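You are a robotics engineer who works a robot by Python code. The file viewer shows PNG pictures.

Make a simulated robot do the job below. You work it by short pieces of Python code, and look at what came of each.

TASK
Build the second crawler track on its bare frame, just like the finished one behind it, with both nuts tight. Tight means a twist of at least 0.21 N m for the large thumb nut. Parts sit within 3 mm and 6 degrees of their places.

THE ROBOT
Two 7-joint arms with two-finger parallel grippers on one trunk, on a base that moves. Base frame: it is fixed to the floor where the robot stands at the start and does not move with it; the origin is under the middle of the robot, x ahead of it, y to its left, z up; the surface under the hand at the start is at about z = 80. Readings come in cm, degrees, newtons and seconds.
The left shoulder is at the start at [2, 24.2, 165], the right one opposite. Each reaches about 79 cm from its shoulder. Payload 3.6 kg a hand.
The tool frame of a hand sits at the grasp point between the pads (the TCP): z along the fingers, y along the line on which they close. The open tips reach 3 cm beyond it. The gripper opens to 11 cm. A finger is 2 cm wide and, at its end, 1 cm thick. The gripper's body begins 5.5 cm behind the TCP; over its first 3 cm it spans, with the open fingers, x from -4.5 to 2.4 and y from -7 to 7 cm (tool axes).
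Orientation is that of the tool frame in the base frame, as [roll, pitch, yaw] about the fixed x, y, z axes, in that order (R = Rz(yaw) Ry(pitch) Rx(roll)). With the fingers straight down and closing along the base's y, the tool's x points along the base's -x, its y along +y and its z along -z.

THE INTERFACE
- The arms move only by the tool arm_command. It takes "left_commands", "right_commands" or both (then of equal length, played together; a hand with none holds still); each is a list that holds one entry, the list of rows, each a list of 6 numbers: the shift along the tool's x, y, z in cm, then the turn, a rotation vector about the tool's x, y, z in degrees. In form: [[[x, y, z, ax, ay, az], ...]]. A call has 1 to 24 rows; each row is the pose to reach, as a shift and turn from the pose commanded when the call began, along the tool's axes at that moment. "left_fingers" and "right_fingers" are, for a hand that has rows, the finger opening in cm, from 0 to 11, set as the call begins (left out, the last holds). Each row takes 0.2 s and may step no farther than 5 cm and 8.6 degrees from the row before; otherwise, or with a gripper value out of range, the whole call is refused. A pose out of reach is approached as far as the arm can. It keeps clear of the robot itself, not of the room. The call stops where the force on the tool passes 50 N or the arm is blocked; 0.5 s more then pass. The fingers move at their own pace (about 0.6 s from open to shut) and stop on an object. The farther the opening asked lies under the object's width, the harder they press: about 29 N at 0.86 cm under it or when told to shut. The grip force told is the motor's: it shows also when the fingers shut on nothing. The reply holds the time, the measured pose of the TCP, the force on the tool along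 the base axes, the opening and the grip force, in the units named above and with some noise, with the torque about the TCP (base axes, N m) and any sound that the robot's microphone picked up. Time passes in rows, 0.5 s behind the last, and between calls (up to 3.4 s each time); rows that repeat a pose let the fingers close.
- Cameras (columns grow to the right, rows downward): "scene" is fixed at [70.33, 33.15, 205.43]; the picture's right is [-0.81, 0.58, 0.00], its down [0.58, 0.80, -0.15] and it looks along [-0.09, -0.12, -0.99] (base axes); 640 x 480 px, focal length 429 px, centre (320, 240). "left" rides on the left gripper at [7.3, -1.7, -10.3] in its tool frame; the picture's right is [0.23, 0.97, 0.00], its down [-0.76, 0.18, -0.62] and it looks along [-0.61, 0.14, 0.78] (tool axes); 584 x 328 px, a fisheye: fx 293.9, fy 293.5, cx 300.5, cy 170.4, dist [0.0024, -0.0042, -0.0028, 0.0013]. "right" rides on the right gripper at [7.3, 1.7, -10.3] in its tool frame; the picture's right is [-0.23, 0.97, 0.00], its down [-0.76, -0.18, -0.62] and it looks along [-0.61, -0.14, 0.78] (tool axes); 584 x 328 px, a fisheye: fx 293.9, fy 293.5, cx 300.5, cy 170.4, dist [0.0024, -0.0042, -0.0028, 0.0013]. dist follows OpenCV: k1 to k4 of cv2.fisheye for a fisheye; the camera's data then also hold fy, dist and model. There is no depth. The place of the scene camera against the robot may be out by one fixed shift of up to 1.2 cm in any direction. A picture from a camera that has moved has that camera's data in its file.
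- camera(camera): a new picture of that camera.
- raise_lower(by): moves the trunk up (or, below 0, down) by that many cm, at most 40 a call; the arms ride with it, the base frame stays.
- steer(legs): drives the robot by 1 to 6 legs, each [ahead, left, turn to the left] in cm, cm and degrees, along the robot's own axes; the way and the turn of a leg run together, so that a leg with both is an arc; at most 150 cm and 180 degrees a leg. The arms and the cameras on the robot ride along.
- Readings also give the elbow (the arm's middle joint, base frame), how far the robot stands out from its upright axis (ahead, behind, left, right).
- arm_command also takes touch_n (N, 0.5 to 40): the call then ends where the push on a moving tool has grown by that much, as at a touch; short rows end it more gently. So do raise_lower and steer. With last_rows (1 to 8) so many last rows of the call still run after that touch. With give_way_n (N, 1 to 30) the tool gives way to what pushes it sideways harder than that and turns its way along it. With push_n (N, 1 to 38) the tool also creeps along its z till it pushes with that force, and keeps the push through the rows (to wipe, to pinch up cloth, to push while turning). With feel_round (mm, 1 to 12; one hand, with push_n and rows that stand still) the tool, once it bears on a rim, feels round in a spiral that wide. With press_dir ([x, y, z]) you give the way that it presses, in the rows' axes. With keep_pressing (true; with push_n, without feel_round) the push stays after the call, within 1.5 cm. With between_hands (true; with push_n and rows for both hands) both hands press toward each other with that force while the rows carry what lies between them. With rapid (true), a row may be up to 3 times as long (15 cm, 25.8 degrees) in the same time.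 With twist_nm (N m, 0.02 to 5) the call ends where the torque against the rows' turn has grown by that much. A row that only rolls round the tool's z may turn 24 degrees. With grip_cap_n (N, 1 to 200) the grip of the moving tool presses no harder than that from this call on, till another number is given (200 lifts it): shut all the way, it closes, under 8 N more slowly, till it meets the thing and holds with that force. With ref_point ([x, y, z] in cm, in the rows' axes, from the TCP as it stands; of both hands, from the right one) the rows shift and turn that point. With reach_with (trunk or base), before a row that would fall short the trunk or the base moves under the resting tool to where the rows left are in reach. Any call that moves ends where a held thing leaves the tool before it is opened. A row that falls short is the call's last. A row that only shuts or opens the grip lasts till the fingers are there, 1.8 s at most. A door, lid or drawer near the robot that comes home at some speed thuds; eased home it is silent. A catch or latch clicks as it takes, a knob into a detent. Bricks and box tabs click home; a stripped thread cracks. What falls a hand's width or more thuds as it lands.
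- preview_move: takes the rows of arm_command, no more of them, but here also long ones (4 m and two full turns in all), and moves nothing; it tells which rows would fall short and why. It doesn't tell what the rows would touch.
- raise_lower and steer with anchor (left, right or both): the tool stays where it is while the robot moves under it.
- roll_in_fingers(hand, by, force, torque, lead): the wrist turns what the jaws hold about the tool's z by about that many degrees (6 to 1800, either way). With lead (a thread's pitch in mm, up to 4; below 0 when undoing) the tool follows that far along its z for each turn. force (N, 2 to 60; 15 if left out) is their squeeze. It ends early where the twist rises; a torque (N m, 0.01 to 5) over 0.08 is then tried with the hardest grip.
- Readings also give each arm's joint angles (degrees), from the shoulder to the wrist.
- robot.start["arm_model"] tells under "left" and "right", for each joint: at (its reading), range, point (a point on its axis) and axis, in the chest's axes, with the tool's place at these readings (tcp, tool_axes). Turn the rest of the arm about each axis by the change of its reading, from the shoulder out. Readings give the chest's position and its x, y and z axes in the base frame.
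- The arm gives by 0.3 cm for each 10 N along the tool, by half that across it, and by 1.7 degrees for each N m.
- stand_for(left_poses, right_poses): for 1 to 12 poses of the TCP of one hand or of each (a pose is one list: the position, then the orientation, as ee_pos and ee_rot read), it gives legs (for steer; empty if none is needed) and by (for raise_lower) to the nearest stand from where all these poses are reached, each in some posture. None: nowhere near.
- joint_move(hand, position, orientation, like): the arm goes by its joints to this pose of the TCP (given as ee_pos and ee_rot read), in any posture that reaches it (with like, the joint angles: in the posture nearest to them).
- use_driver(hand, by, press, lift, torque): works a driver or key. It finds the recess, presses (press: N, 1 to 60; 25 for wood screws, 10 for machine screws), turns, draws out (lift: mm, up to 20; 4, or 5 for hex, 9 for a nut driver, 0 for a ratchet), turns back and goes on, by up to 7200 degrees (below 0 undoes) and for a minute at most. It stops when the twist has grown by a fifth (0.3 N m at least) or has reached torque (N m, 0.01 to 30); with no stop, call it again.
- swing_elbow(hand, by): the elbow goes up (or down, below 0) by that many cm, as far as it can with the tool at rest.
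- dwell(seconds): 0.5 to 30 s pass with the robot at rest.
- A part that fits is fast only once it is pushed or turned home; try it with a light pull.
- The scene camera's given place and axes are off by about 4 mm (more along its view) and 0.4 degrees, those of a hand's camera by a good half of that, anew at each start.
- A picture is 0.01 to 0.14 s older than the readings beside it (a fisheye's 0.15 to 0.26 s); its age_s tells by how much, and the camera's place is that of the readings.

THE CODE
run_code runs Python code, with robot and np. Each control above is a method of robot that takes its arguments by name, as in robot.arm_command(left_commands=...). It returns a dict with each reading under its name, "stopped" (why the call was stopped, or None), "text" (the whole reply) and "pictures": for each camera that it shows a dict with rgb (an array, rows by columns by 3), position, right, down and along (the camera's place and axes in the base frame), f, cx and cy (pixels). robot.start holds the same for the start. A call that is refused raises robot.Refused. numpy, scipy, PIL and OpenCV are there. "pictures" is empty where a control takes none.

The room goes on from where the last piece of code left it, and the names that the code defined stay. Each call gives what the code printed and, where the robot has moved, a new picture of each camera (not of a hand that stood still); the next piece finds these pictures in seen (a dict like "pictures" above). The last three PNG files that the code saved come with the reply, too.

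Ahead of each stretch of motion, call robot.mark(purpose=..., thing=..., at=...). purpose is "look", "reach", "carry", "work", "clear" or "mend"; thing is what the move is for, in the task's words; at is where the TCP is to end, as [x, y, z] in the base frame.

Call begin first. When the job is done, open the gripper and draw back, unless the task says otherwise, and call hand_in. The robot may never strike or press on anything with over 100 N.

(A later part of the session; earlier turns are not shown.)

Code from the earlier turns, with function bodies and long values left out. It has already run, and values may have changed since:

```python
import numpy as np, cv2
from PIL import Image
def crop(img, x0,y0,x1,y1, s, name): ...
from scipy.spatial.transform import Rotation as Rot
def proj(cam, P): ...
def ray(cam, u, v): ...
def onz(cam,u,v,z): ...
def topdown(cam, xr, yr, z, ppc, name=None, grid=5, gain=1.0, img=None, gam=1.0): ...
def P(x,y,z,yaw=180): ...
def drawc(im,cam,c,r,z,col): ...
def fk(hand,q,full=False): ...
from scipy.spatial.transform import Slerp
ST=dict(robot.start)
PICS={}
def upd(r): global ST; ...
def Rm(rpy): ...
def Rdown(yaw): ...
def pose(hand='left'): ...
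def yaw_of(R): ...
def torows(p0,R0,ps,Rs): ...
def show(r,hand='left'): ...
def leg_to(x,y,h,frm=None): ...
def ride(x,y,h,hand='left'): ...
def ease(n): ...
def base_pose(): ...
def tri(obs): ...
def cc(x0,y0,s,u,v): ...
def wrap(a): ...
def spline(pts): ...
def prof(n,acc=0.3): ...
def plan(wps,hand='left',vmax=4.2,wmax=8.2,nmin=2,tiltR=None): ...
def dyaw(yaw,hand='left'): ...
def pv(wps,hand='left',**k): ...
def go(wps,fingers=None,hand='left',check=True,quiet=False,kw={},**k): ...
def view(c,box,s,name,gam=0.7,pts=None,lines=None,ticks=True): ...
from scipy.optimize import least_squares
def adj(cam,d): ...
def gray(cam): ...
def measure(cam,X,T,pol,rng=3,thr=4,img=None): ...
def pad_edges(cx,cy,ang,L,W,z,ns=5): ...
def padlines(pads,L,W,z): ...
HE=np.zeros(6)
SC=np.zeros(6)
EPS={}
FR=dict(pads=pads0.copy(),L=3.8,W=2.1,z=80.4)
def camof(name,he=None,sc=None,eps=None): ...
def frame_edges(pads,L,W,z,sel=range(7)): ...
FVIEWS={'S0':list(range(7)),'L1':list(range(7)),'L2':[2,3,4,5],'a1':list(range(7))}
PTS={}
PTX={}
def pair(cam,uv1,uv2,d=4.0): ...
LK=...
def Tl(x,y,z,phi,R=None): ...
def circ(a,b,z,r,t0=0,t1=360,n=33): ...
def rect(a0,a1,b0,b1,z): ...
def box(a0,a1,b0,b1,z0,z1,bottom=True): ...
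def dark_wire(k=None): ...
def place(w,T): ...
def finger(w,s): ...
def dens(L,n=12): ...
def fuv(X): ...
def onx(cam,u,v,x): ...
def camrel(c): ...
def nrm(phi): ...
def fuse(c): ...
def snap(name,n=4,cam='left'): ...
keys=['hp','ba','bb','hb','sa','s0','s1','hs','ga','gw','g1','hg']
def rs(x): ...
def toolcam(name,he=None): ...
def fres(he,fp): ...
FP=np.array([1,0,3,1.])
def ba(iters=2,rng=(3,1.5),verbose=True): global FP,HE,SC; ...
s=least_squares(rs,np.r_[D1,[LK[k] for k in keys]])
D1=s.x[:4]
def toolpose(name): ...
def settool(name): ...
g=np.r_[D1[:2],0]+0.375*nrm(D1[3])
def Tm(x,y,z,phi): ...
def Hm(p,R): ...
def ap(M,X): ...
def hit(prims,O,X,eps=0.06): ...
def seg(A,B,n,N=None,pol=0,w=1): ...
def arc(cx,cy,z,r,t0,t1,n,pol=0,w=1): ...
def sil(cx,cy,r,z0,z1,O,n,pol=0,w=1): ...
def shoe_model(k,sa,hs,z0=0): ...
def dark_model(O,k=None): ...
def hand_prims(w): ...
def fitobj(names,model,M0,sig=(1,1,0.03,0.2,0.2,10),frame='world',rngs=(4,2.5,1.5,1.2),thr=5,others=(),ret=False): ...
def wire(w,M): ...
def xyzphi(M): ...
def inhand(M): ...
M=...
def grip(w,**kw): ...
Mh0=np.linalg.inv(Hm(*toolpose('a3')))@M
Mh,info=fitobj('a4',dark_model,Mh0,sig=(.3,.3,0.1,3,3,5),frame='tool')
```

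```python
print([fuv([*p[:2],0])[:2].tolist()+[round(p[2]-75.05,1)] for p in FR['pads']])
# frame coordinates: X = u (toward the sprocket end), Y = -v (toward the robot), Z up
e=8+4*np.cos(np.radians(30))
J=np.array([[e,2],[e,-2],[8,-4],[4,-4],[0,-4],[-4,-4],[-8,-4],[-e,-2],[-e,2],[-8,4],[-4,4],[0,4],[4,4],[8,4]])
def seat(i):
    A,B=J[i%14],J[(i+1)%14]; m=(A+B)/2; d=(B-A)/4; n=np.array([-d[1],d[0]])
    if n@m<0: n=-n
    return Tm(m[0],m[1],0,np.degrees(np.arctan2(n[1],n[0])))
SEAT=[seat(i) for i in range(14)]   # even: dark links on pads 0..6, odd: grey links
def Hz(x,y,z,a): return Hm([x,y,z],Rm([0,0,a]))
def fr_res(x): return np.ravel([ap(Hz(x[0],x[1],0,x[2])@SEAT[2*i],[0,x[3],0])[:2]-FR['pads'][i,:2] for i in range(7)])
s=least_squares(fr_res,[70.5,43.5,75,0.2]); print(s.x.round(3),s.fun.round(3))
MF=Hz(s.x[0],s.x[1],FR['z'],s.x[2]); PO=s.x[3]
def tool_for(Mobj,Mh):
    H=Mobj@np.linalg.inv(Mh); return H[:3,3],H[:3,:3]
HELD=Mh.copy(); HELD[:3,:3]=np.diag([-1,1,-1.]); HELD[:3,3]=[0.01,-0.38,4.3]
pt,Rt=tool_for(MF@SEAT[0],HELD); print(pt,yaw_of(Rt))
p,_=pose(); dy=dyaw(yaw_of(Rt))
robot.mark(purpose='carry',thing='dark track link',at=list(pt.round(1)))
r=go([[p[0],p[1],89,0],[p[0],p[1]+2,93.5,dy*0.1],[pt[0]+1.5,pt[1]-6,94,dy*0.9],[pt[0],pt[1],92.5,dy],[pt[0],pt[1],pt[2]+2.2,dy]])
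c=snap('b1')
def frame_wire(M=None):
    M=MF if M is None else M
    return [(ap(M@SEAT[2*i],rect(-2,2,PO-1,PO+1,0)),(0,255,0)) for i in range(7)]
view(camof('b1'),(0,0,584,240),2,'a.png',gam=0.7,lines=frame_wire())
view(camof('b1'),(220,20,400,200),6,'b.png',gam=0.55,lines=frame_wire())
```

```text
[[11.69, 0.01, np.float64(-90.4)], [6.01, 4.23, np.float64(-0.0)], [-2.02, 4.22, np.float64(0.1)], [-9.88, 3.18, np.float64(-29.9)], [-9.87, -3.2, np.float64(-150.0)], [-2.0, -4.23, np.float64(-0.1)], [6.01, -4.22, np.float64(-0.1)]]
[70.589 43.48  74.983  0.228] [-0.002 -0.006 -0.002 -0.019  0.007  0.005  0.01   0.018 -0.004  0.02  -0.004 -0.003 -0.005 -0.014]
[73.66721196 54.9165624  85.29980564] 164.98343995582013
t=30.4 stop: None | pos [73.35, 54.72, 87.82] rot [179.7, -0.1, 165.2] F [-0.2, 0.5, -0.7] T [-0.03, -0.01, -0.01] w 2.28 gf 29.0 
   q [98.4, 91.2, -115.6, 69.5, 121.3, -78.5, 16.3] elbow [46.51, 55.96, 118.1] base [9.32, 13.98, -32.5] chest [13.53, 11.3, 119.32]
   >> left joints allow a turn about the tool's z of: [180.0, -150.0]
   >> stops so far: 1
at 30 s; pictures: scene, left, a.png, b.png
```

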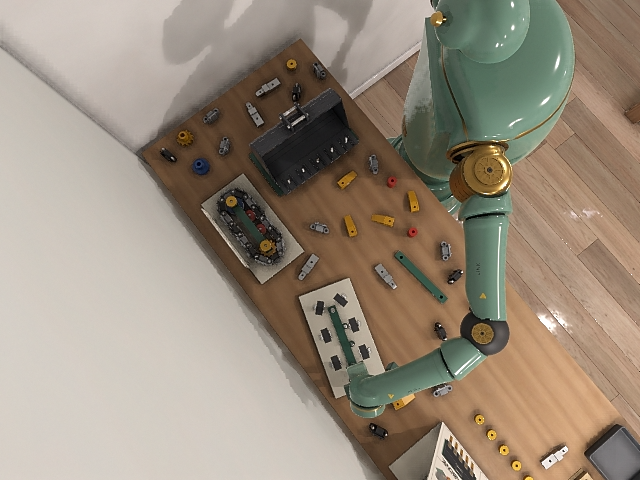

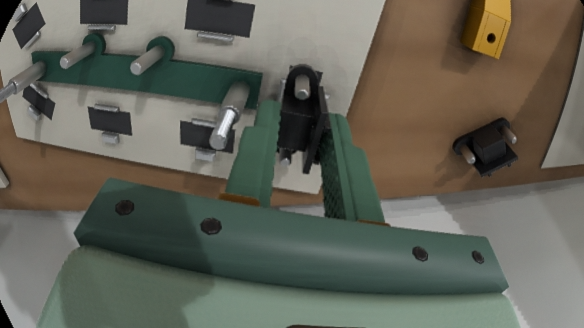

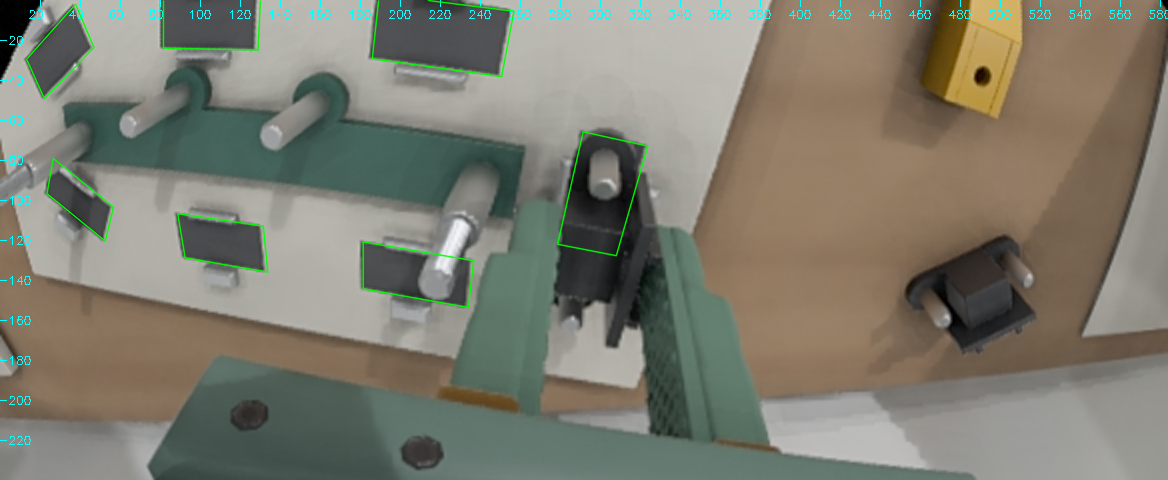

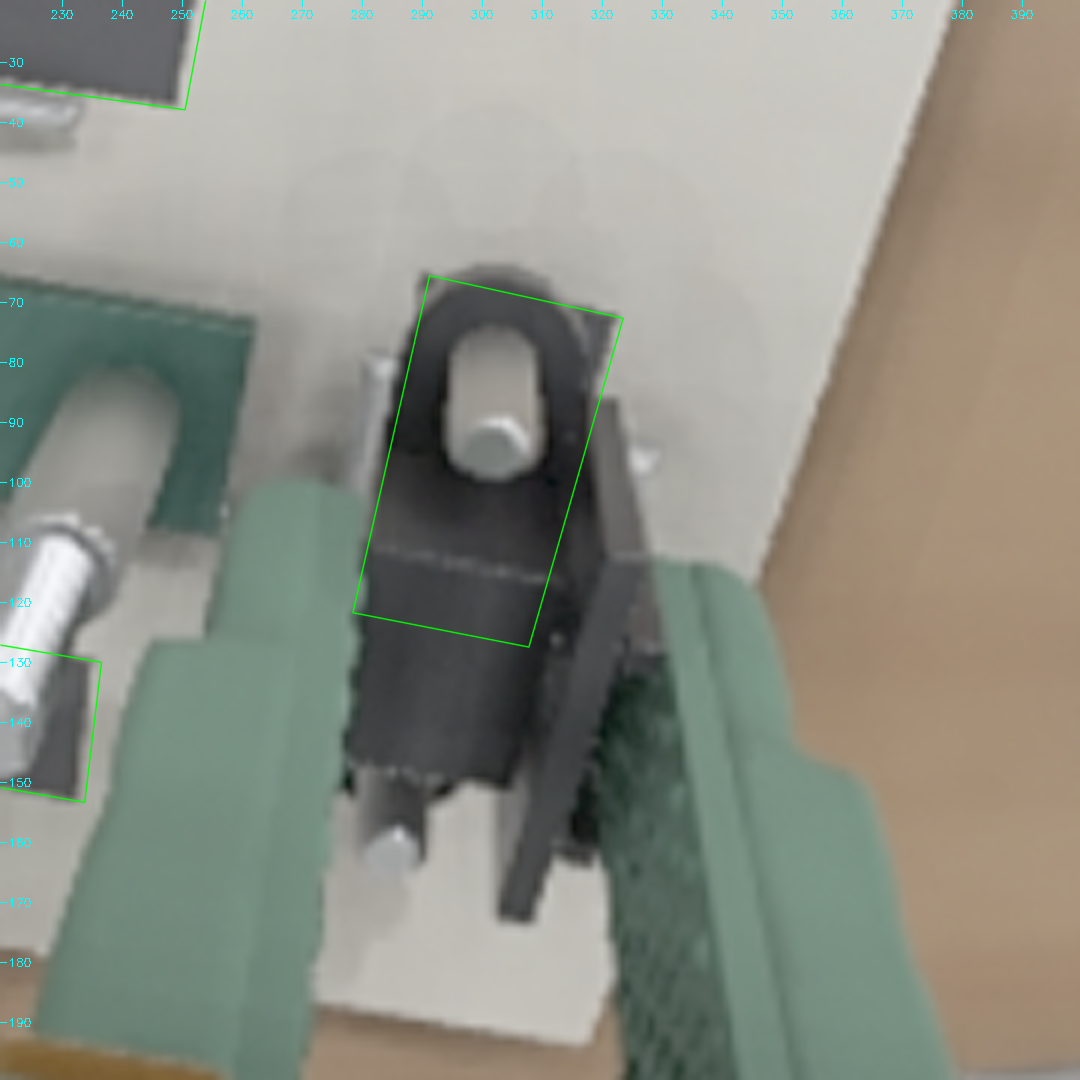

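```python
FVIEWS['b1']=[2,3,4,5,6]; FVIEWS['a3']=[1,2,3]
ba(2,(3,1.5))
s=least_squares(fr_res,[70.5,43.5,75,0.2]); print(s.x.round(3)); MF=Hz(s.x[0],s.x[1],FR['z'],s.x[2]); PO=s.x[3]
NB=dict(ia=1.0,i0=-1.2,i1=-0.88,ih=0.5,oa=0.7,o0=1.3,o1=1.8,oh=0.5)
def nest_wire(i,M=None):
    M=MF if M is None else M; k=NB
    return [(ap(M@SEAT[2*i],l),(255,0,0)) for l in box(-k['ia'],k['ia'],k['i0'],k['i1'],0,k['ih'])+box(-k['oa'],k['oa'],k['o0'],k['o1'],0,k['oh'])]
def around(name,Pw,half,s,lines=None,gam=0.7,out=None,cam=None):
    c=cam or camof(name); u,v=proj(c,np.array(Pw,float)); H,W=c['rgb'].shape[:2]
    x0=int(np.clip(u-half,0,W-2*half)); y0=int(np.clip(v-half,0,H-2*half))
    return view(c,(x0,y0,x0+2*half,y0+2*half),s,out,gam=gam,lines=lines)
ims=[]
for n,i in [('a3',3),('b1',2),('b1',6),('a1',4)]:
    Pw=ap(MF@SEAT[2*i],[0,0.2,0]); ims.append(np.concatenate([around(n,Pw,32,8,gam=1.6),around(n,Pw,32,8,nest_wire(i),gam=1.6)],1))
Image.fromarray(np.concatenate(ims[:2])).save('a.png'); Image.fromarray(np.concatenate(ims[2:])).save('b.png')
```

```text
HE [ 0.034  0.024 -0.019  0.06  -0.065  0.154] +- [0.02  0.041 0.111 0.052 0.05  0.059] FP [0.97 0.06 3.   1.  ]
SC [-0.23 -0.34  0.16  0.14 -0.11 -0.09]
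[[73.57, 54.72, -15.26], [76.18, 48.15, 74.99], [74.11, 40.41, 75.07], [71.09, 33.1, 45.09], [64.93, 34.75, -74.86], [65.96, 42.59, 74.92], [68.03, 50.33, 75.06]] +- [0.065 0.052 0.634]
L W z [ 4.     2.029 81.042] [0.011 0.01  0.109] [-0.13 -0.08]
{'S0': (126, 0.1), 'L1': (118, 0.08), 'L2': (66, 0.07), 'a1': (126, 0.06), 'a2': (68, 0.05), 'b1': (76, 0.08), 'a3': (54, 0.06), 'pd1a': (4, 0.01), 'pd1b': (4, 0.05)}
{'L1': [0.01, -0.03, -0.0, 0.02, -0.01, -0.0], 'L2': [-0.0, 0.01, 0.01, -0.01, -0.02, 0.01], 'a1': [-0.07, -0.04, 0.05, 0.02, -0.04, -0.04], 'a2': [0.04, 0.07, -0.05, -0.01, 0.04, 0.0], 'a3': [-0.0, -0.01, -0.05, -0.01, 0.01, 0.01], 'b1': [0.03, -0.0, 0.04, 0.0, 0.01, 0.01]}
[70.555 43.435 75.034  0.219]
at 30 s; pictures: a.png, b.png
```

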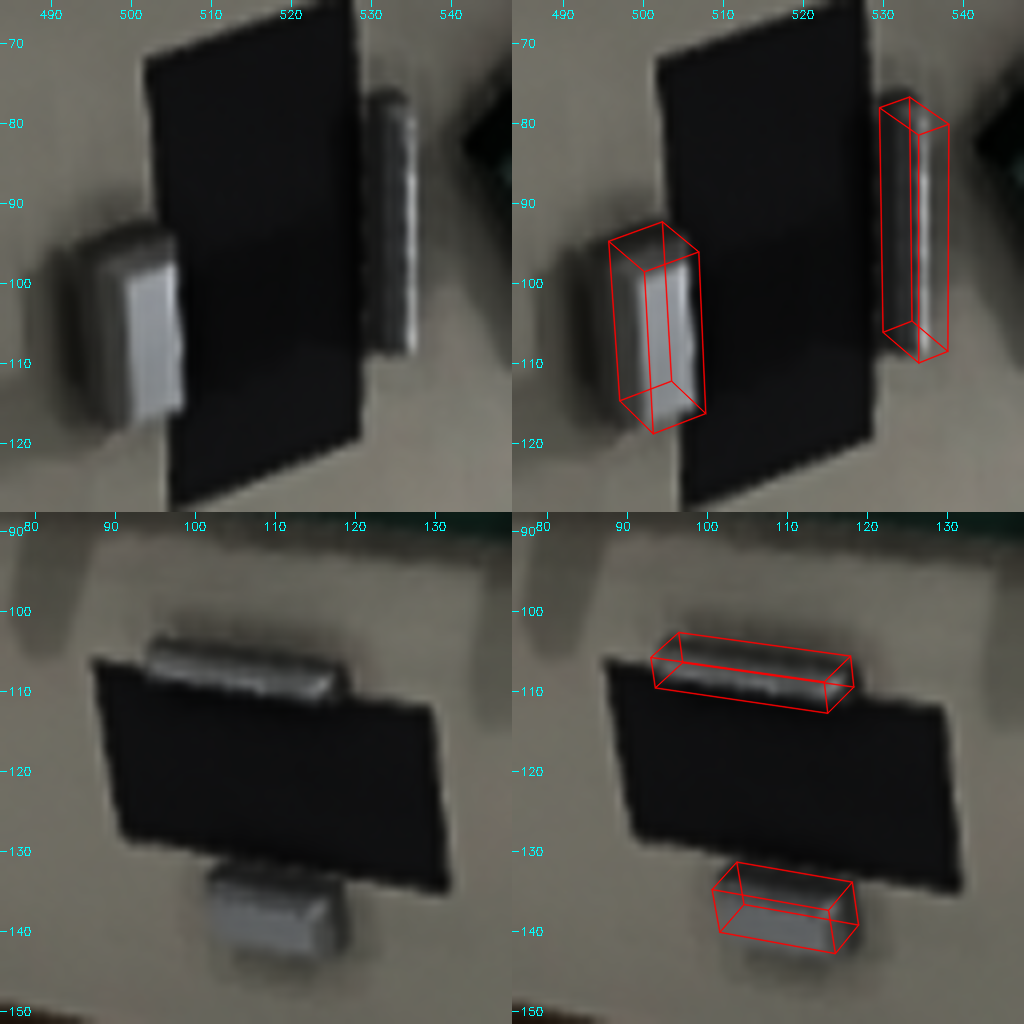

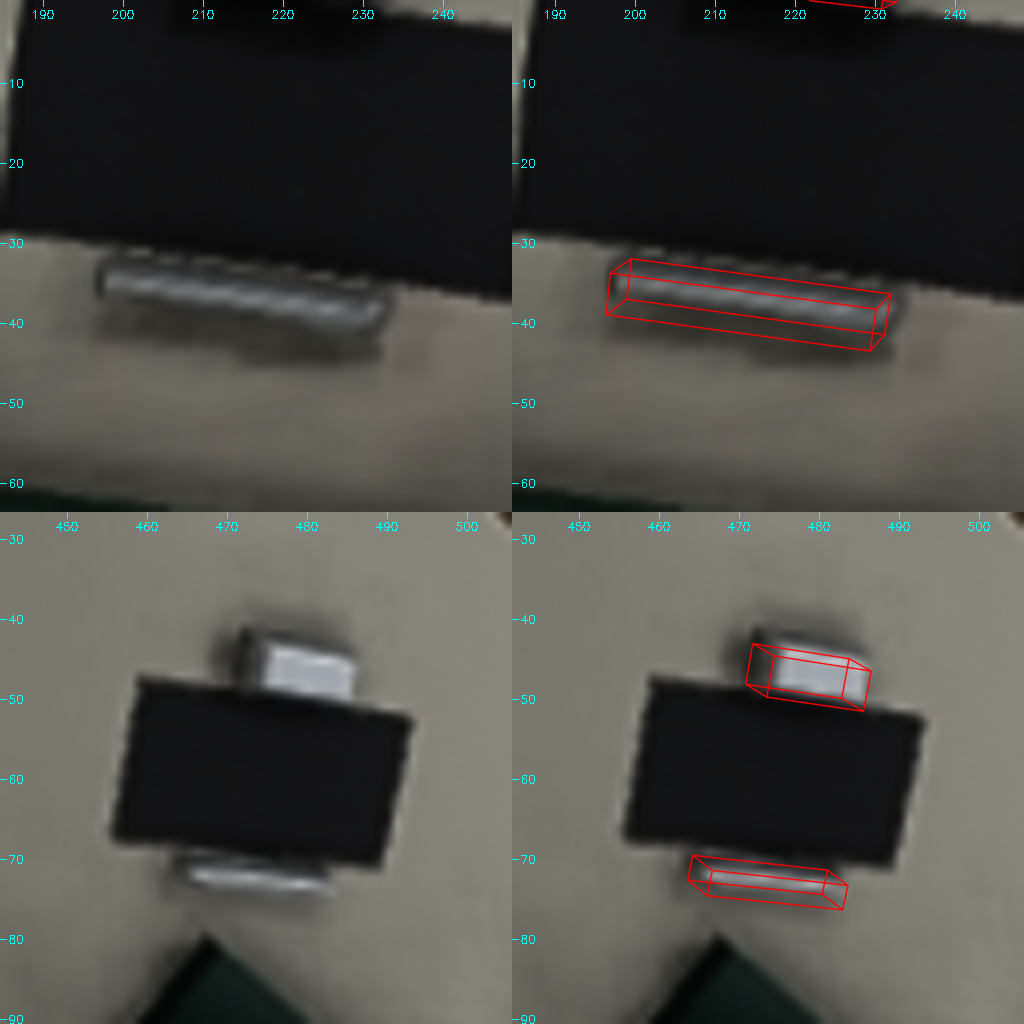

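```python
FK=dict(pu0=-15.1,pu1=15.1,pv0=-7.8,pv1=7.8,bu=9.1,bv=1.1,bh=0.5,au0=-8.0,au1=7.6,ar=0.6,ah=4.3,sr=0.38,sh=6.7,ru0=-2.6,ru1=2.5,rv=1.8,rr=0.36,rh=3.7,cr=0.8,ch=0.5)
def frame_model(O,k=None,pads=None,part='all'):
    k=k or FK; pr=[('box',-k['bu'],k['bu'],-k['bv'],k['bv'],0,k['bh'])]; E=[]
    for i in (range(7) if pads is None else pads):
        X,T,N=pad_edges(0,PO,0,4.0,2.02,0); S=SEAT[2*i]
        E+=[(x,t,n,1,1.2) for x,t,n in zip(ap(S,X),T@S[:3,:3].T,N@S[:3,:3].T)]
        pr+=[]
    for v,sg in ((k['pv0'],-1),(k['pv1'],1)): E+=seg([k['pu0'],v,0],[k['pu1'],v,0],30,[0,sg,0],-1)
    for u,sg in ((k['pu0'],-1),(k['pu1'],1)): E+=seg([u,k['pv0'],0],[u,k['pv1'],0],18,[sg,0,0],-1)
    for sg in (-1,1):
        E+=seg([-k['bu'],sg*k['bv'],0 if sg*O[1]>k['bv'] else k['bh']],[k['bu'],sg*k['bv'],0 if sg*O[1]>k['bv'] else k['bh']],20,[0,sg,0],1,0.6)
        z=0 if sg*O[0]>k['bu'] else k['bh']; E+=seg([sg*k['bu'],-k['bv'],z],[sg*k['bu'],k['bv'],z],4,[sg,0,0],1,0.6)
    for u in (k['au0'],k['au1']):
        pr+=[('cyl',u,0,k['ar'],0,k['ah']),('cyl',u,0,k['sr'],0,k['sh']-0.2)]
    for u in (k['ru0'],k['ru1']):
        pr+=[('cyl',u,k['rv'],k['rr'],0,k['rh']-0.2),('cyl',u,k['rv'],k['cr'],0,k['ch'])]
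    return pr,E
def post_wire(k=None):
    k=k or FK; o=[]; Rr=(255,0,0)
    for u in (k['au0'],k['au1']): o+=[(circ(u,0,k['bh'],k['ar']),Rr),(circ(u,0,k['ah'],k['ar']),Rr),(circ(u,0,k['sh'],k['sr']*0.8),Rr)]
    for u in (k['ru0'],k['ru1']): o+=[(circ(u,k['rv'],k['ch'],k['rr']),Rr),(circ(u,k['rv'],k['ch'],k['cr']),Rr),(circ(u,k['rv'],k['rh'],k['rr']*0.75),Rr)]
    o+=[(dens(rect(-k['bu'],k['bu'],-k['bv'],k['bv'],k['bh'])),(255,255,0)),(dens(rect(k['pu0'],k['pu1'],k['pv0'],k['pv1'],0),30),(255,255,0))]
    return o
view(camof('b1'),(0,0,290,200),4,'a.png',gam=0.8,lines=wire(post_wire(),MF))
view(camof('a1'),(360,0,584,220),5,'b.png',gam=0.8,lines=wire(post_wire(),MF))
view(camof('b1'),(50,20,270,160),6,'c.png',gam=0.8)
```

```text
at 30 s; pictures: a.png, b.png, c.png
```

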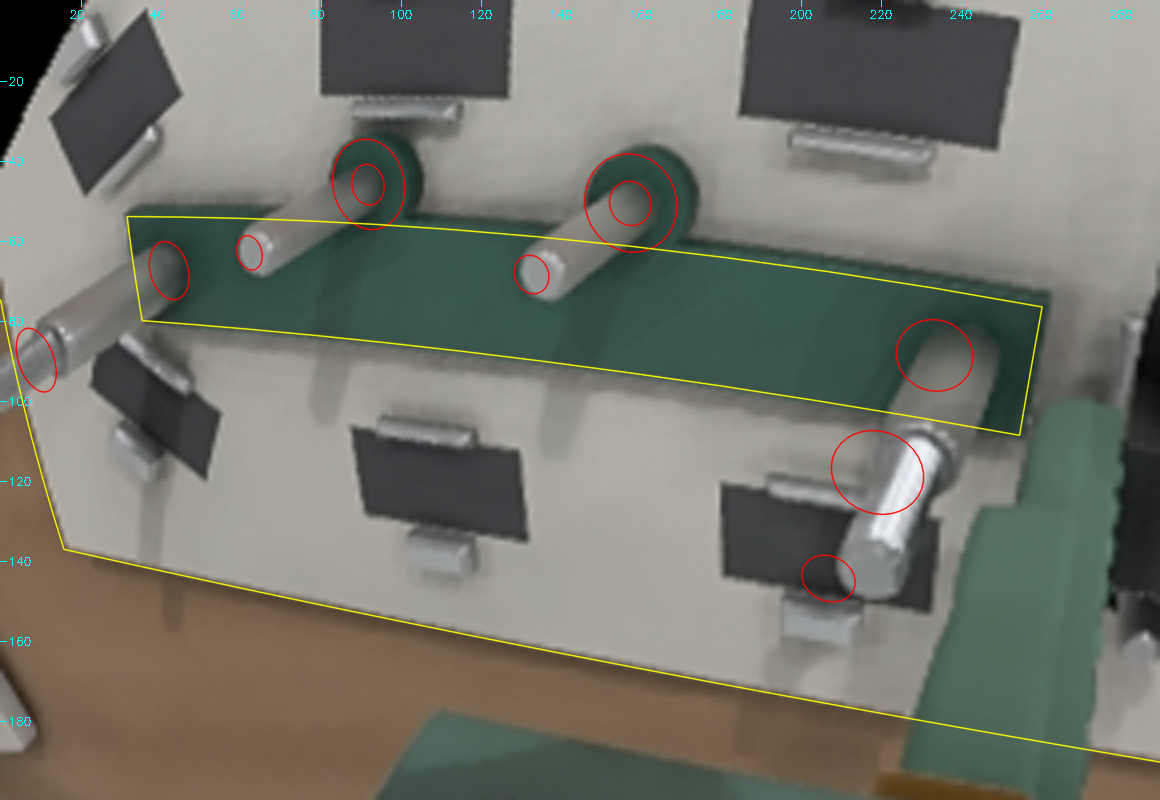

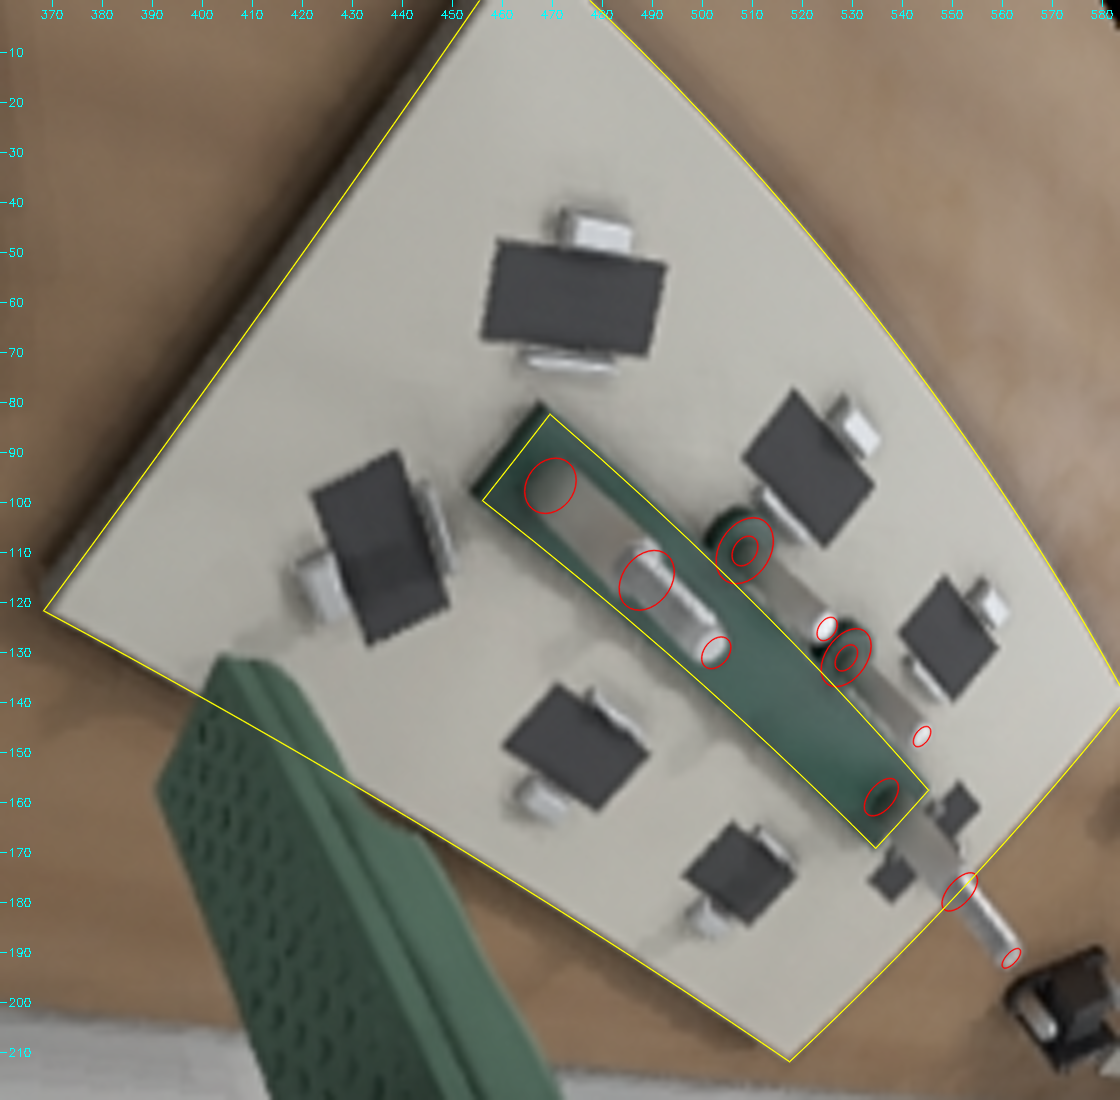

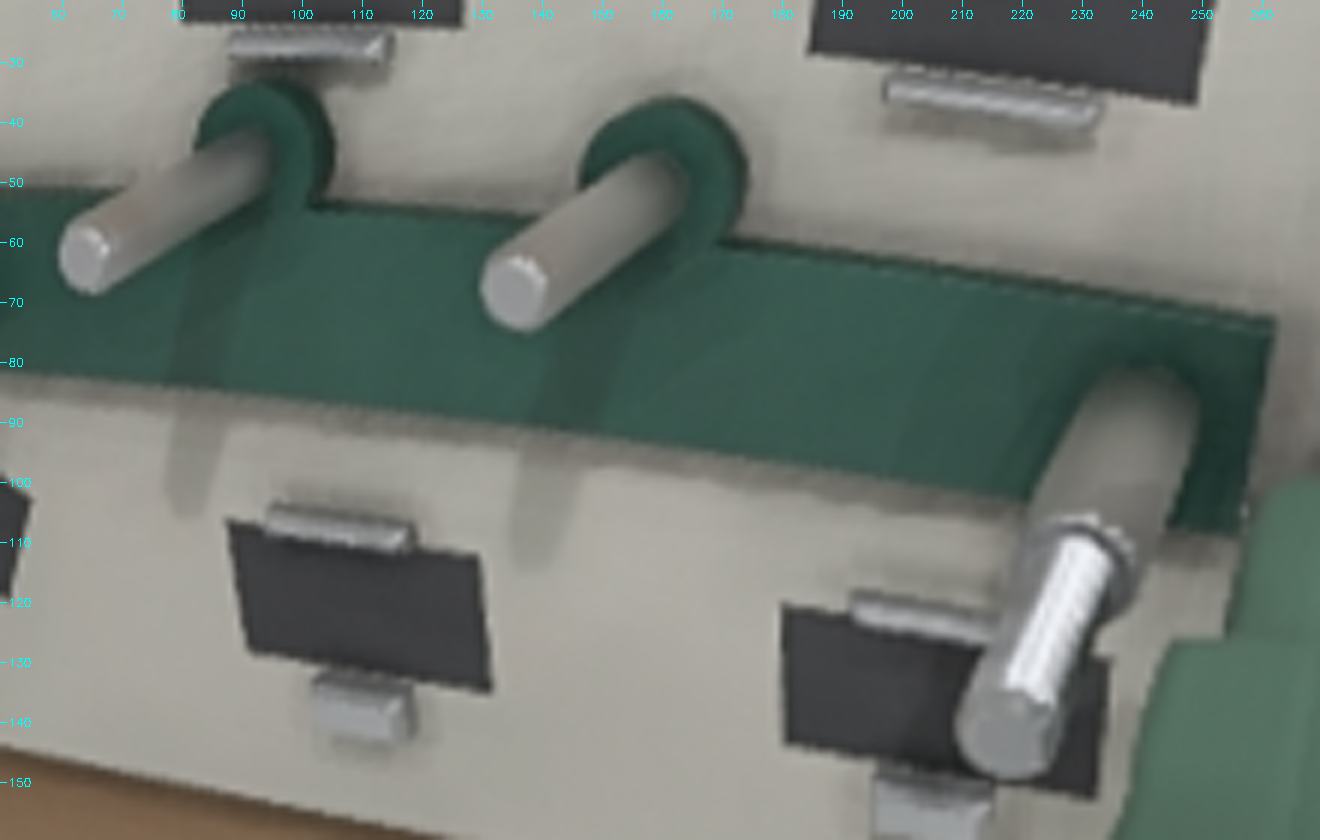

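```python
MFi=np.linalg.inv(MF); cb=camof('b1'); cA=camof('a1'); cL1=camof('L1'); cS=camof('S0')
for n,o in dict(ax_i=[(cS,cc(280,260,7,370,352)),(cL1,(517.0,124.0)),(cA,(501.5,128.4))],ax_s=[(cS,cc(280,260,7,516,742)),(cL1,(579.0,124.5)),(cA,(561.3,190.5)),(cb,(218,142.3))],
      p1=[(cS,cc(280,260,7,460,464)),(cL1,(534.3,104.6)),(cA,(524.4,125)),(cb,(63.7,62.7))],p2=[(cS,cc(280,260,7,507,587)),(cL1,(554.4,105.5)),(cA,(543.8,146.6)),(cb,(135,68.3))]).items():
    X,e=tri(o); print(n,ap(MFi,X).round(2),e)
FK.update(au0=-8,au1=8,ar=0.6,ah=4.1,sr=0.4,sh=6.5,ru0=-2.5,ru1=2.5,rv=1.82,rr=0.4,rh=3.6,cr=0.85,ch=0.4,bh=0.4,bv=1.2,bu=9.2,pu0=-15,pu1=15,pv0=-7.7,pv1=7.7)
fk_keys=['pu0','pu1','pv0','pv1','bu','bv','bh']
for it in range(3):
    data=[]
    for n in ['a1','a2','a3','b1','L1','L2']:
        c=camof(n); O=ap(MFi,c['position']); pr,E=frame_model(O,pads=[]); X,T,N=[np.array([e[j] for e in E]) for j in range(3)]
        m,nn,ok,st=measure(c,ap(MF,X),(T@MF[:3,:3].T,N@MF[:3,:3].T),np.array([e[3] for e in E]),rng=2.5,thr=10); ok&=~hit(pr,O,X)
        data.append((c,O,m,nn,ok))
    def rs2(x):
        k=dict(FK); k.update(zip(fk_keys,x)); o=[]
        for c,O,m,nn,ok in data:
            X=np.array([e[0] for e in frame_model(O,k,pads=[])[1]]); o.append(((proj(c,ap(MF,X))-m)*nn).sum(1)[ok])
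        return np.concatenate(o)
    s=least_squares(rs2,[FK[k] for k in fk_keys],loss='cauchy',f_scale=0.3); FK.update(zip(fk_keys,s.x)); print(s.x.round(2),np.median(np.abs(s.fun)))
view(camof('b1'),(0,0,290,200),4,'a.png',gam=0.8,lines=wire(post_wire(),MF))
```

```text
ax_i [-8.08 -0.03  6.53] [[-0.1, -0.1], [0.3, -0.3], [-0.5, 0.4]]
ax_s [ 7.83 -0.01  6.43] [[0.4, 0.9], [-0.3, -0.1], [-0.2, -0.2], [-4.7, -0.3]]
p1 [-2.61  1.77  3.58] [[-0.1, 0.2], [0.1, -0.1], [-0.3, -0.2], [-0.7, -0.3]]
p2 [2.51 1.81 3.6 ] [[0.1, 0.4], [-0.1, 0.1], [-0.3, -0.3], [-1.5, -0.9]]
[-15.    14.98  -7.76   7.8    9.16   1.19   0.44] 0.1512642028263892
[-15.    14.98  -7.76   7.8    9.16   1.19   0.44] 0.15305706916248887
[-15.    14.98  -7.76   7.8    9.16   1.19   0.44] 0.1520545305154038
at 30 s; pictures: a.png
```

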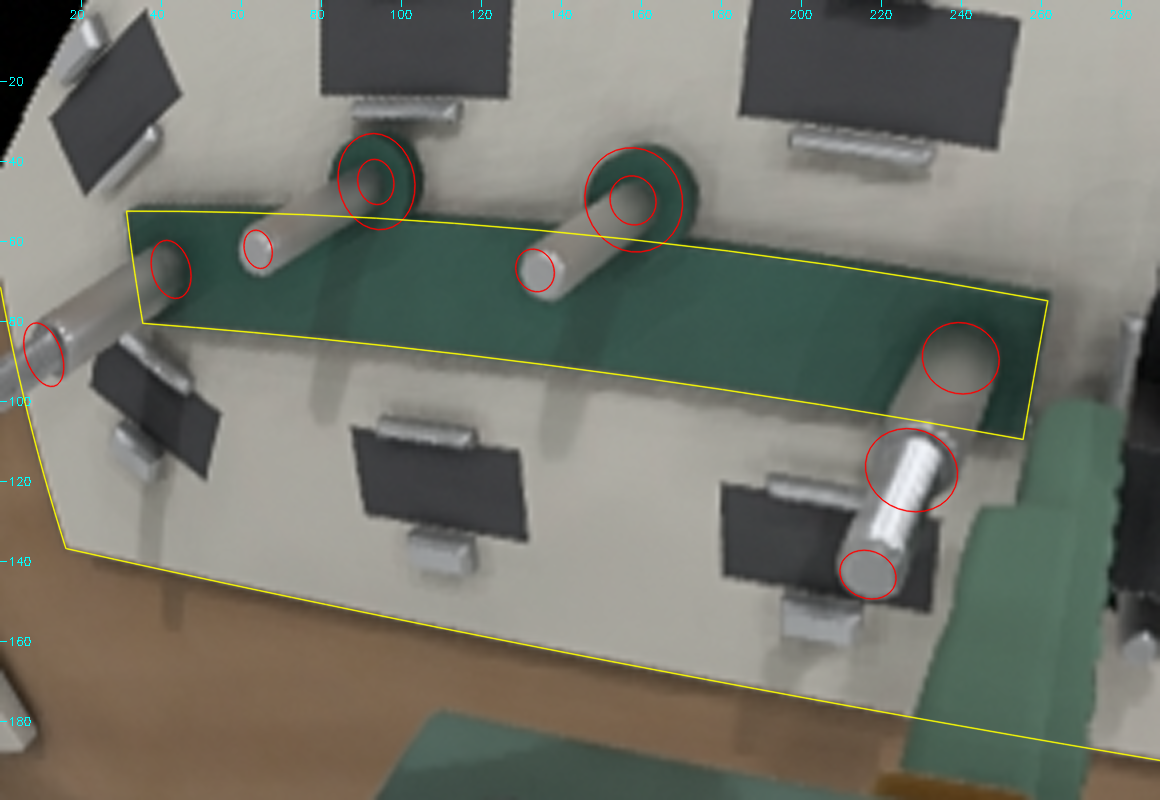

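```python
FK.update(ru0=-2.6,ru1=2.6,rv=1.8,rh=3.55,sh=6.4,ar=0.55,ah=4.0,pu0=-15,pu1=15,pv0=-7.78,pv1=7.78,bu=9.18,bv=1.2,bh=0.42)
PLACED={}   # seat index -> (pose in the frame's coordinates, model)
def free_pads(): return [i for i in range(7) if 2*i not in PLACED]
def locate(name,held=None,verbose=True,rngs=(4,2,1.5)):
    oth=[(MF@Mo,mo) for Mo,mo in PLACED.values()]
    if held is not None: oth.append((Hm(*toolpose(name))@held[0],held[1]))
    M,info=fitobj(name,lambda O:frame_model(O,pads=free_pads()),MF,sig=(1,1,0.1,0.12,0.12,3),others=oth,rngs=rngs,thr=10)
    if verbose: print('frame',info)
    return M
def held_fit(name,model,H0,sig=(.15,.15,0.05,1.0,1.5,2)):
    M,info=fitobj(name,model,H0,sig=sig,frame='tool',rngs=(3,2,1.2)); print('held',inhand(M),info); return M
def err_to(name,Mtarget,H):
    """how far the held thing is from its target: shift in the target's axes, turn"""
    D=np.linalg.inv(Mtarget)@Hm(*toolpose(name))@H
    return D[:3,3].round(2),Rot.from_matrix(D[:3,:3]).as_rotvec(degrees=True).round(1)
def line_rows(p0,R0,p1,R1,n,endhold=0):
    sl=Slerp([0,1],Rot.from_matrix([R0,R1])); ss=list(prof(n,0.4)) if n>1 else [1.0]
    ss=np.clip(ss+[1.0]*endhold,0,1)
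    return torows(p0,R0,[p0+(p1-p0)*s for s in ss],list(sl(ss).as_matrix()))
def step(p0,R0,p1,R1,n,**kw):
    r=upd(robot.arm_command(left_commands=[line_rows(p0,R0,p1,R1,n)],**kw)); show(r); return r
def up(M,h): return M@Hm([0,0,h],np.eye(3))
EPS.pop('b1_',None)
Mv=locate('b1',(HELD,dark_model)); Hh=held_fit('b1',dark_model,HELD)
print(err_to('b1',Mv@SEAT[0],HELD))
p0,R0=toolpose('b1'); p1,R1=tool_for(up(Mv@SEAT[0],0.8),HELD); print(p0,p1)
r=step(p0,R0,p1,R1,4)
c=snap('b2'); Mv=locate('b2',(HELD,dark_model)); print(err_to('b2',Mv@SEAT[0],HELD))
view(camof('b2'),(220,20,400,200),6,'b.png',gam=0.55,lines=frame_wire(Mv)+nest_wire(0,Mv))
```

```text
frame {'n': 176, 'nvis': 228, 'med': 0.17, 'inl': 171, 'dx': [-0.0, 0.0, -0.01, 0.09, 0.0, -0.02]}
held (array([ 0.02, -0.38,  4.29]), array([-0.3, -1.1,  0.3])) {'n': 65, 'nvis': 97, 'med': 0.36, 'inl': 50, 'dx': [-0.01, 0.0, 0.01, 0.3, -1.11, -0.33]}
(array([-0.19, -0.11,  2.41]), array([ 0.3, -0.1,  0.2]))
[73.40495621 54.79812161 87.74723973] [73.62904412 54.86848279 86.13301429]
t=31.5 stop: None | pos [73.79, 54.79, 86.08] rot [-179.9, -0.3, 165.2] F [0.8, -0.1, -1.3] T [-0.03, 0.0, 0.01] w 2.28 gf 28.6 
   q [95.8, 88.7, -117.5, 66.0, 124.0, -74.6, 12.7] elbow [47.64, 55.06, 117.84] base [9.32, 13.98, -32.5] chest [13.54, 11.3, 119.32]
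   >> left joints allow a turn about the tool's z of: [180.0, -160.0]
   >> stops so far: 1
frame {'n': 167, 'nvis': 227, 'med': 0.16, 'inl': 164, 'dx': [-0.06, -0.08, -0.07, 0.11, -0.06, -0.12]}
(array([0.03, 0.04, 0.88]), array([-0.2,  0.1,  0.3]))
at 32 s; pictures: scene, left, b.png
```

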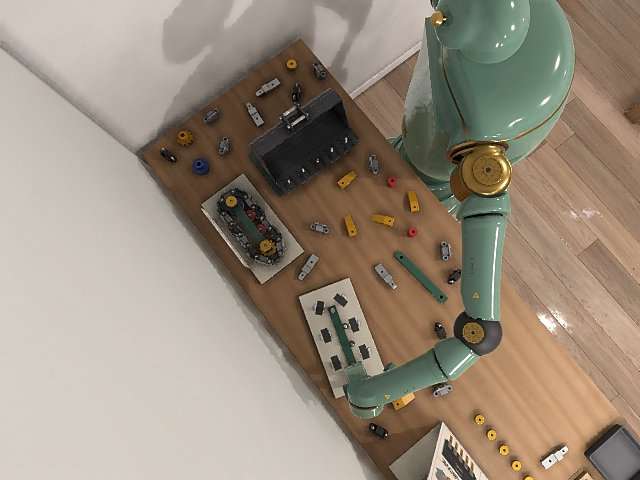

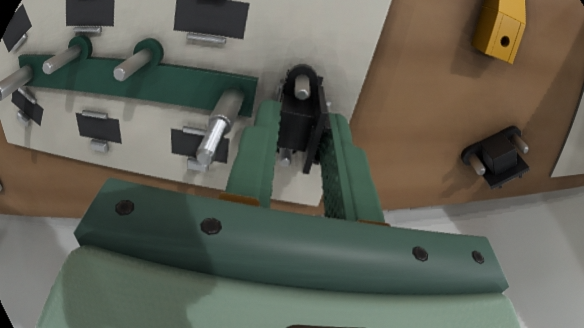

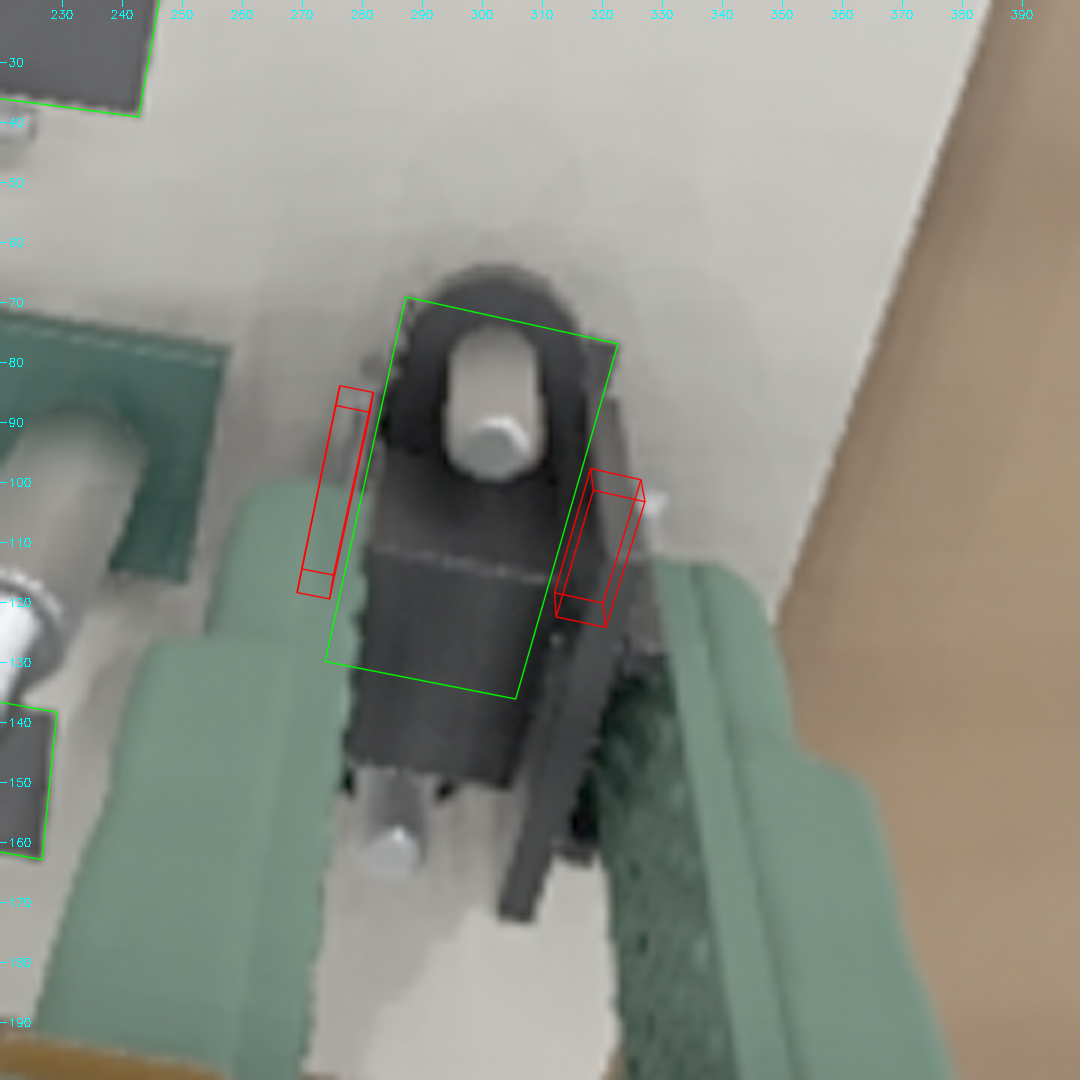

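```python
p0,R0=toolpose('b2'); p1,R1=tool_for(up(Mv@SEAT[0],-0.25),HELD)
r=step(p0,R0,p1,R1,6,touch_n=4)
c=snap('b3'); Mv=locate('b3',(HELD,dark_model)); Hh=held_fit('b3',dark_model,HELD); print(err_to('b3',Mv@SEAT[0],HELD))
view(camof('b3'),(220,20,400,200),6,'b.png',gam=0.55,lines=frame_wire(Mv)+nest_wire(0,Mv))
```

```text
t=33.2 stop: stopped in row 6 (left hand): the force on the tool changed by as much as was asked; the commanded pose now lies on the row's line, as far along as the tool got | pos [73.6, 54.81, 85.41] rot [-179.8, -0.4, 164.7] F [-0.1, -0.5, 2.3] T [0.04, -0.09, 0.01] w 2.28 gf 28.7 
   q [94.5, 88.0, -117.9, 65.3, 124.7, -72.8, 11.1] elbow [48.14, 55.11, 117.59] base [9.32, 13.98, -32.5] chest [13.51, 11.29, 119.32]
   >> left joints allow a turn about the tool's z of: [180.0, -160.0]
   >> stops so far: 1
   >> stopped in row 6 (left hand): the force on the tool changed by as much as was asked; the commanded pose now lies on the row's line, as far along as the tool got
frame {'n': 146, 'nvis': 208, 'med': 0.18, 'inl': 136, 'dx': [-0.07, 0.09, -0.04, 0.09, -0.0, -0.01]}
held (array([ 0.07, -0.38,  4.31]), array([-0.4, -0.1,  0.2])) {'n': 63, 'nvis': 97, 'med': 0.47, 'inl': 41, 'dx': [-0.06, 0.0, -0.01, 0.44, -0.05, -0.24]}
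(array([0.02, 0.06, 0.12]), array([-0.2,  0.2, -0.2]))
at 33 s; pictures: scene, left, b.png
```

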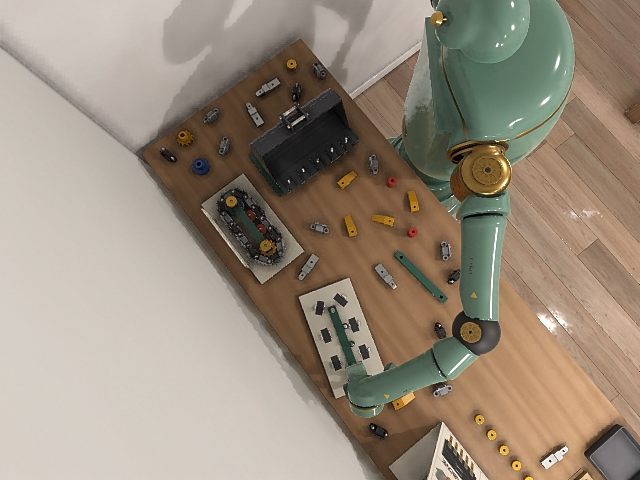

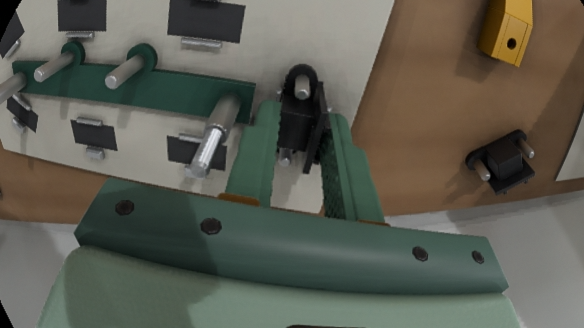

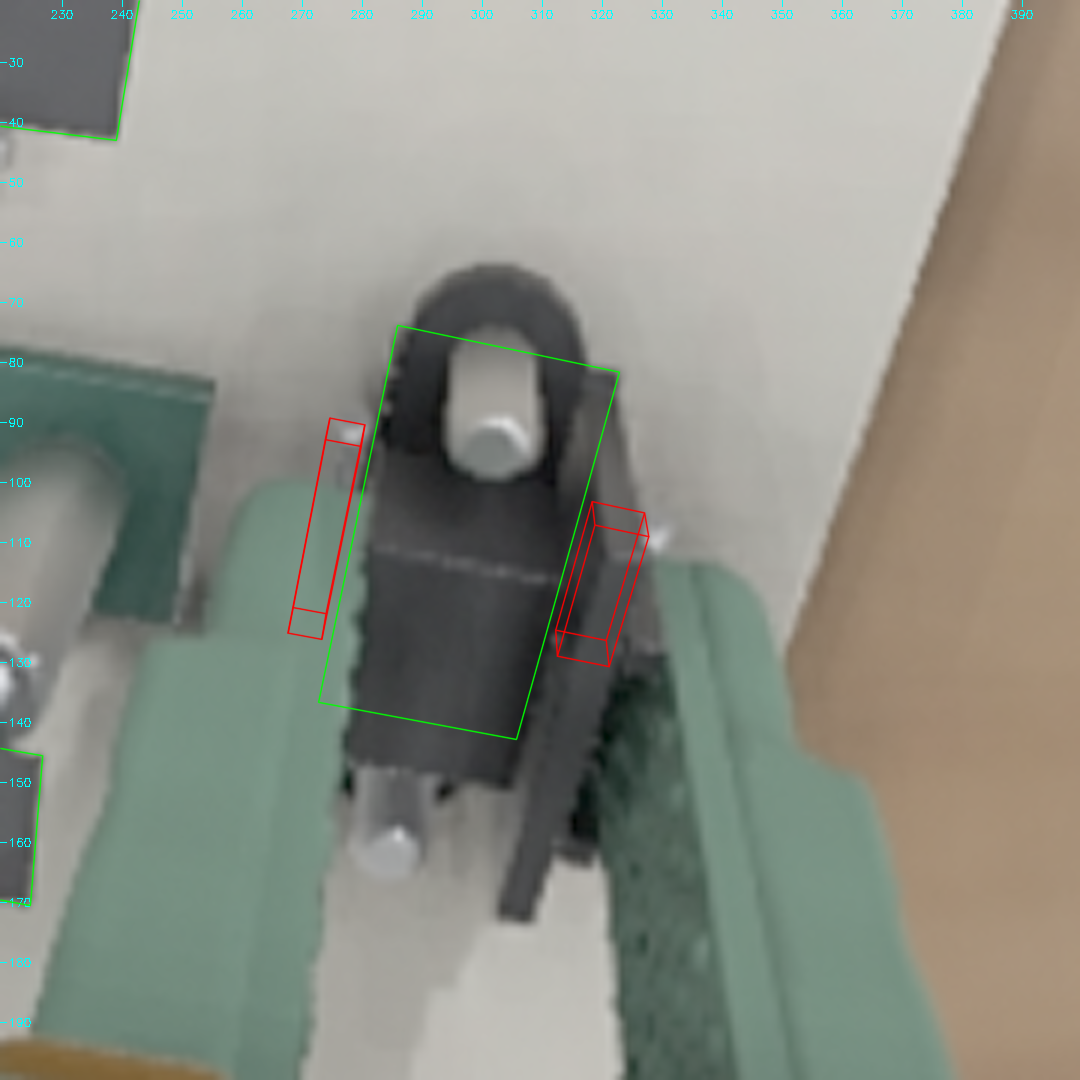

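```python
ZT=79.9
PICS['R0']=PICS['s0']['right']; PICS['R1']=PICS['s1']['right']
_camof=camof
def camof(name,he=None,sc=None,eps=None):
    if name in ('R0','R1'): gray(PICS[name]); return PICS[name]
    return _camof(name,he,sc,eps)
rough=dict(D2=(77.2,70.0),D3=(47,59.4),D4=(33.7,59.7),D5=(33.9,49.3),D6=(38.7,-23.5),D7=(81.6,-29.5),G1=(56.4,72),G2=(31.5,41.5),G3=(57.6,14.8),G4=(33,8.6),G5=(66.2,-22),G6=(64.2,-32),G7=(28.6,-25.3))
def tile(name,x,y,z=81.2,h=5,ppc=20):
    return topdown(camof(name),(x-h,x+h),(y-h,y+h),z,ppc,grid=0,gam=0.6)
rowsI=[]
for k,vs in dict(D2=['S0','b1'],D3=['S0','L0'],D4=['S0','L0'],D5=['S0','L0'],D6=['S0','R0'],D7=['S0','S0'],G1=['S0','L0'],G2=['S0','L0'],G3=['S0','L2'],G4=['S0','L0'],G5=['S0','R0'],G6=['S0','R0'],G7=['S0','R0']).items():
    t=np.concatenate([tile(v,*rough[k],ppc=28) for v in vs],1); cv2.putText(t,k,(5,20),0,0.7,(255,255,0),2); rowsI.append(t)
Image.fromarray(np.concatenate([np.concatenate(rowsI[i:i+2],1) for i in (0,2,4)])).save('a.png')
rowsI.append(rowsI[-1]*0)
Image.fromarray(np.concatenate([np.concatenate(rowsI[i:i+2],1) for i in (6,8,10,12)])).save('b.png')
```

```text
Traceback (most recent call last):
  File "code30", line 14, in <module>
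    Image.fromarray(np.concatenate([np.concatenate(rowsI[i:i+2],1) for i in (0,2,4)])).save('a.png')
                    ~~~~~~~~~~~~~~^^^^^^^^^^^^^^^^^^^^^^^^^^^^^^^^^^^^^^^^^^^^^^^^^^^
ValueError: all the input array dimensions except for the concatenation axis must match exactly, but along dimension 1, the array at index 0 has size 1122 and the array at index 1 has size 1120
at 33 s; pictures: none, as the robot has not moved
```

```python
rowsI=[]
for k,vs in dict(D2=['S0','b1'],D3=['S0','L0'],D4=['S0','L0'],D5=['S0','L0'],D6=['S0','R0'],D7=['S0','S0'],G1=['S0','L0'],G2=['S0','L0'],G3=['S0','L2'],G4=['S0','L0'],G5=['S0','R0'],G6=['S0','R0'],G7=['S0','R0']).items():
    t=np.concatenate([tile(v,*rough[k],ppc=28)[:280,:280] for v in vs],1).copy(); cv2.putText(t,k,(5,20),0,0.7,(255,255,0),2); rowsI.append(t)
Image.fromarray(np.concatenate([np.concatenate(rowsI[i:i+2],1) for i in (0,2,4)])).save('a.png')
rowsI.append(rowsI[-1]*0)
Image.fromarray(np.concatenate([np.concatenate(rowsI[i:i+2],1) for i in (6,8,10,12)])).save('b.png')
```

```text
at 33 s; pictures: a.png, b.png
```

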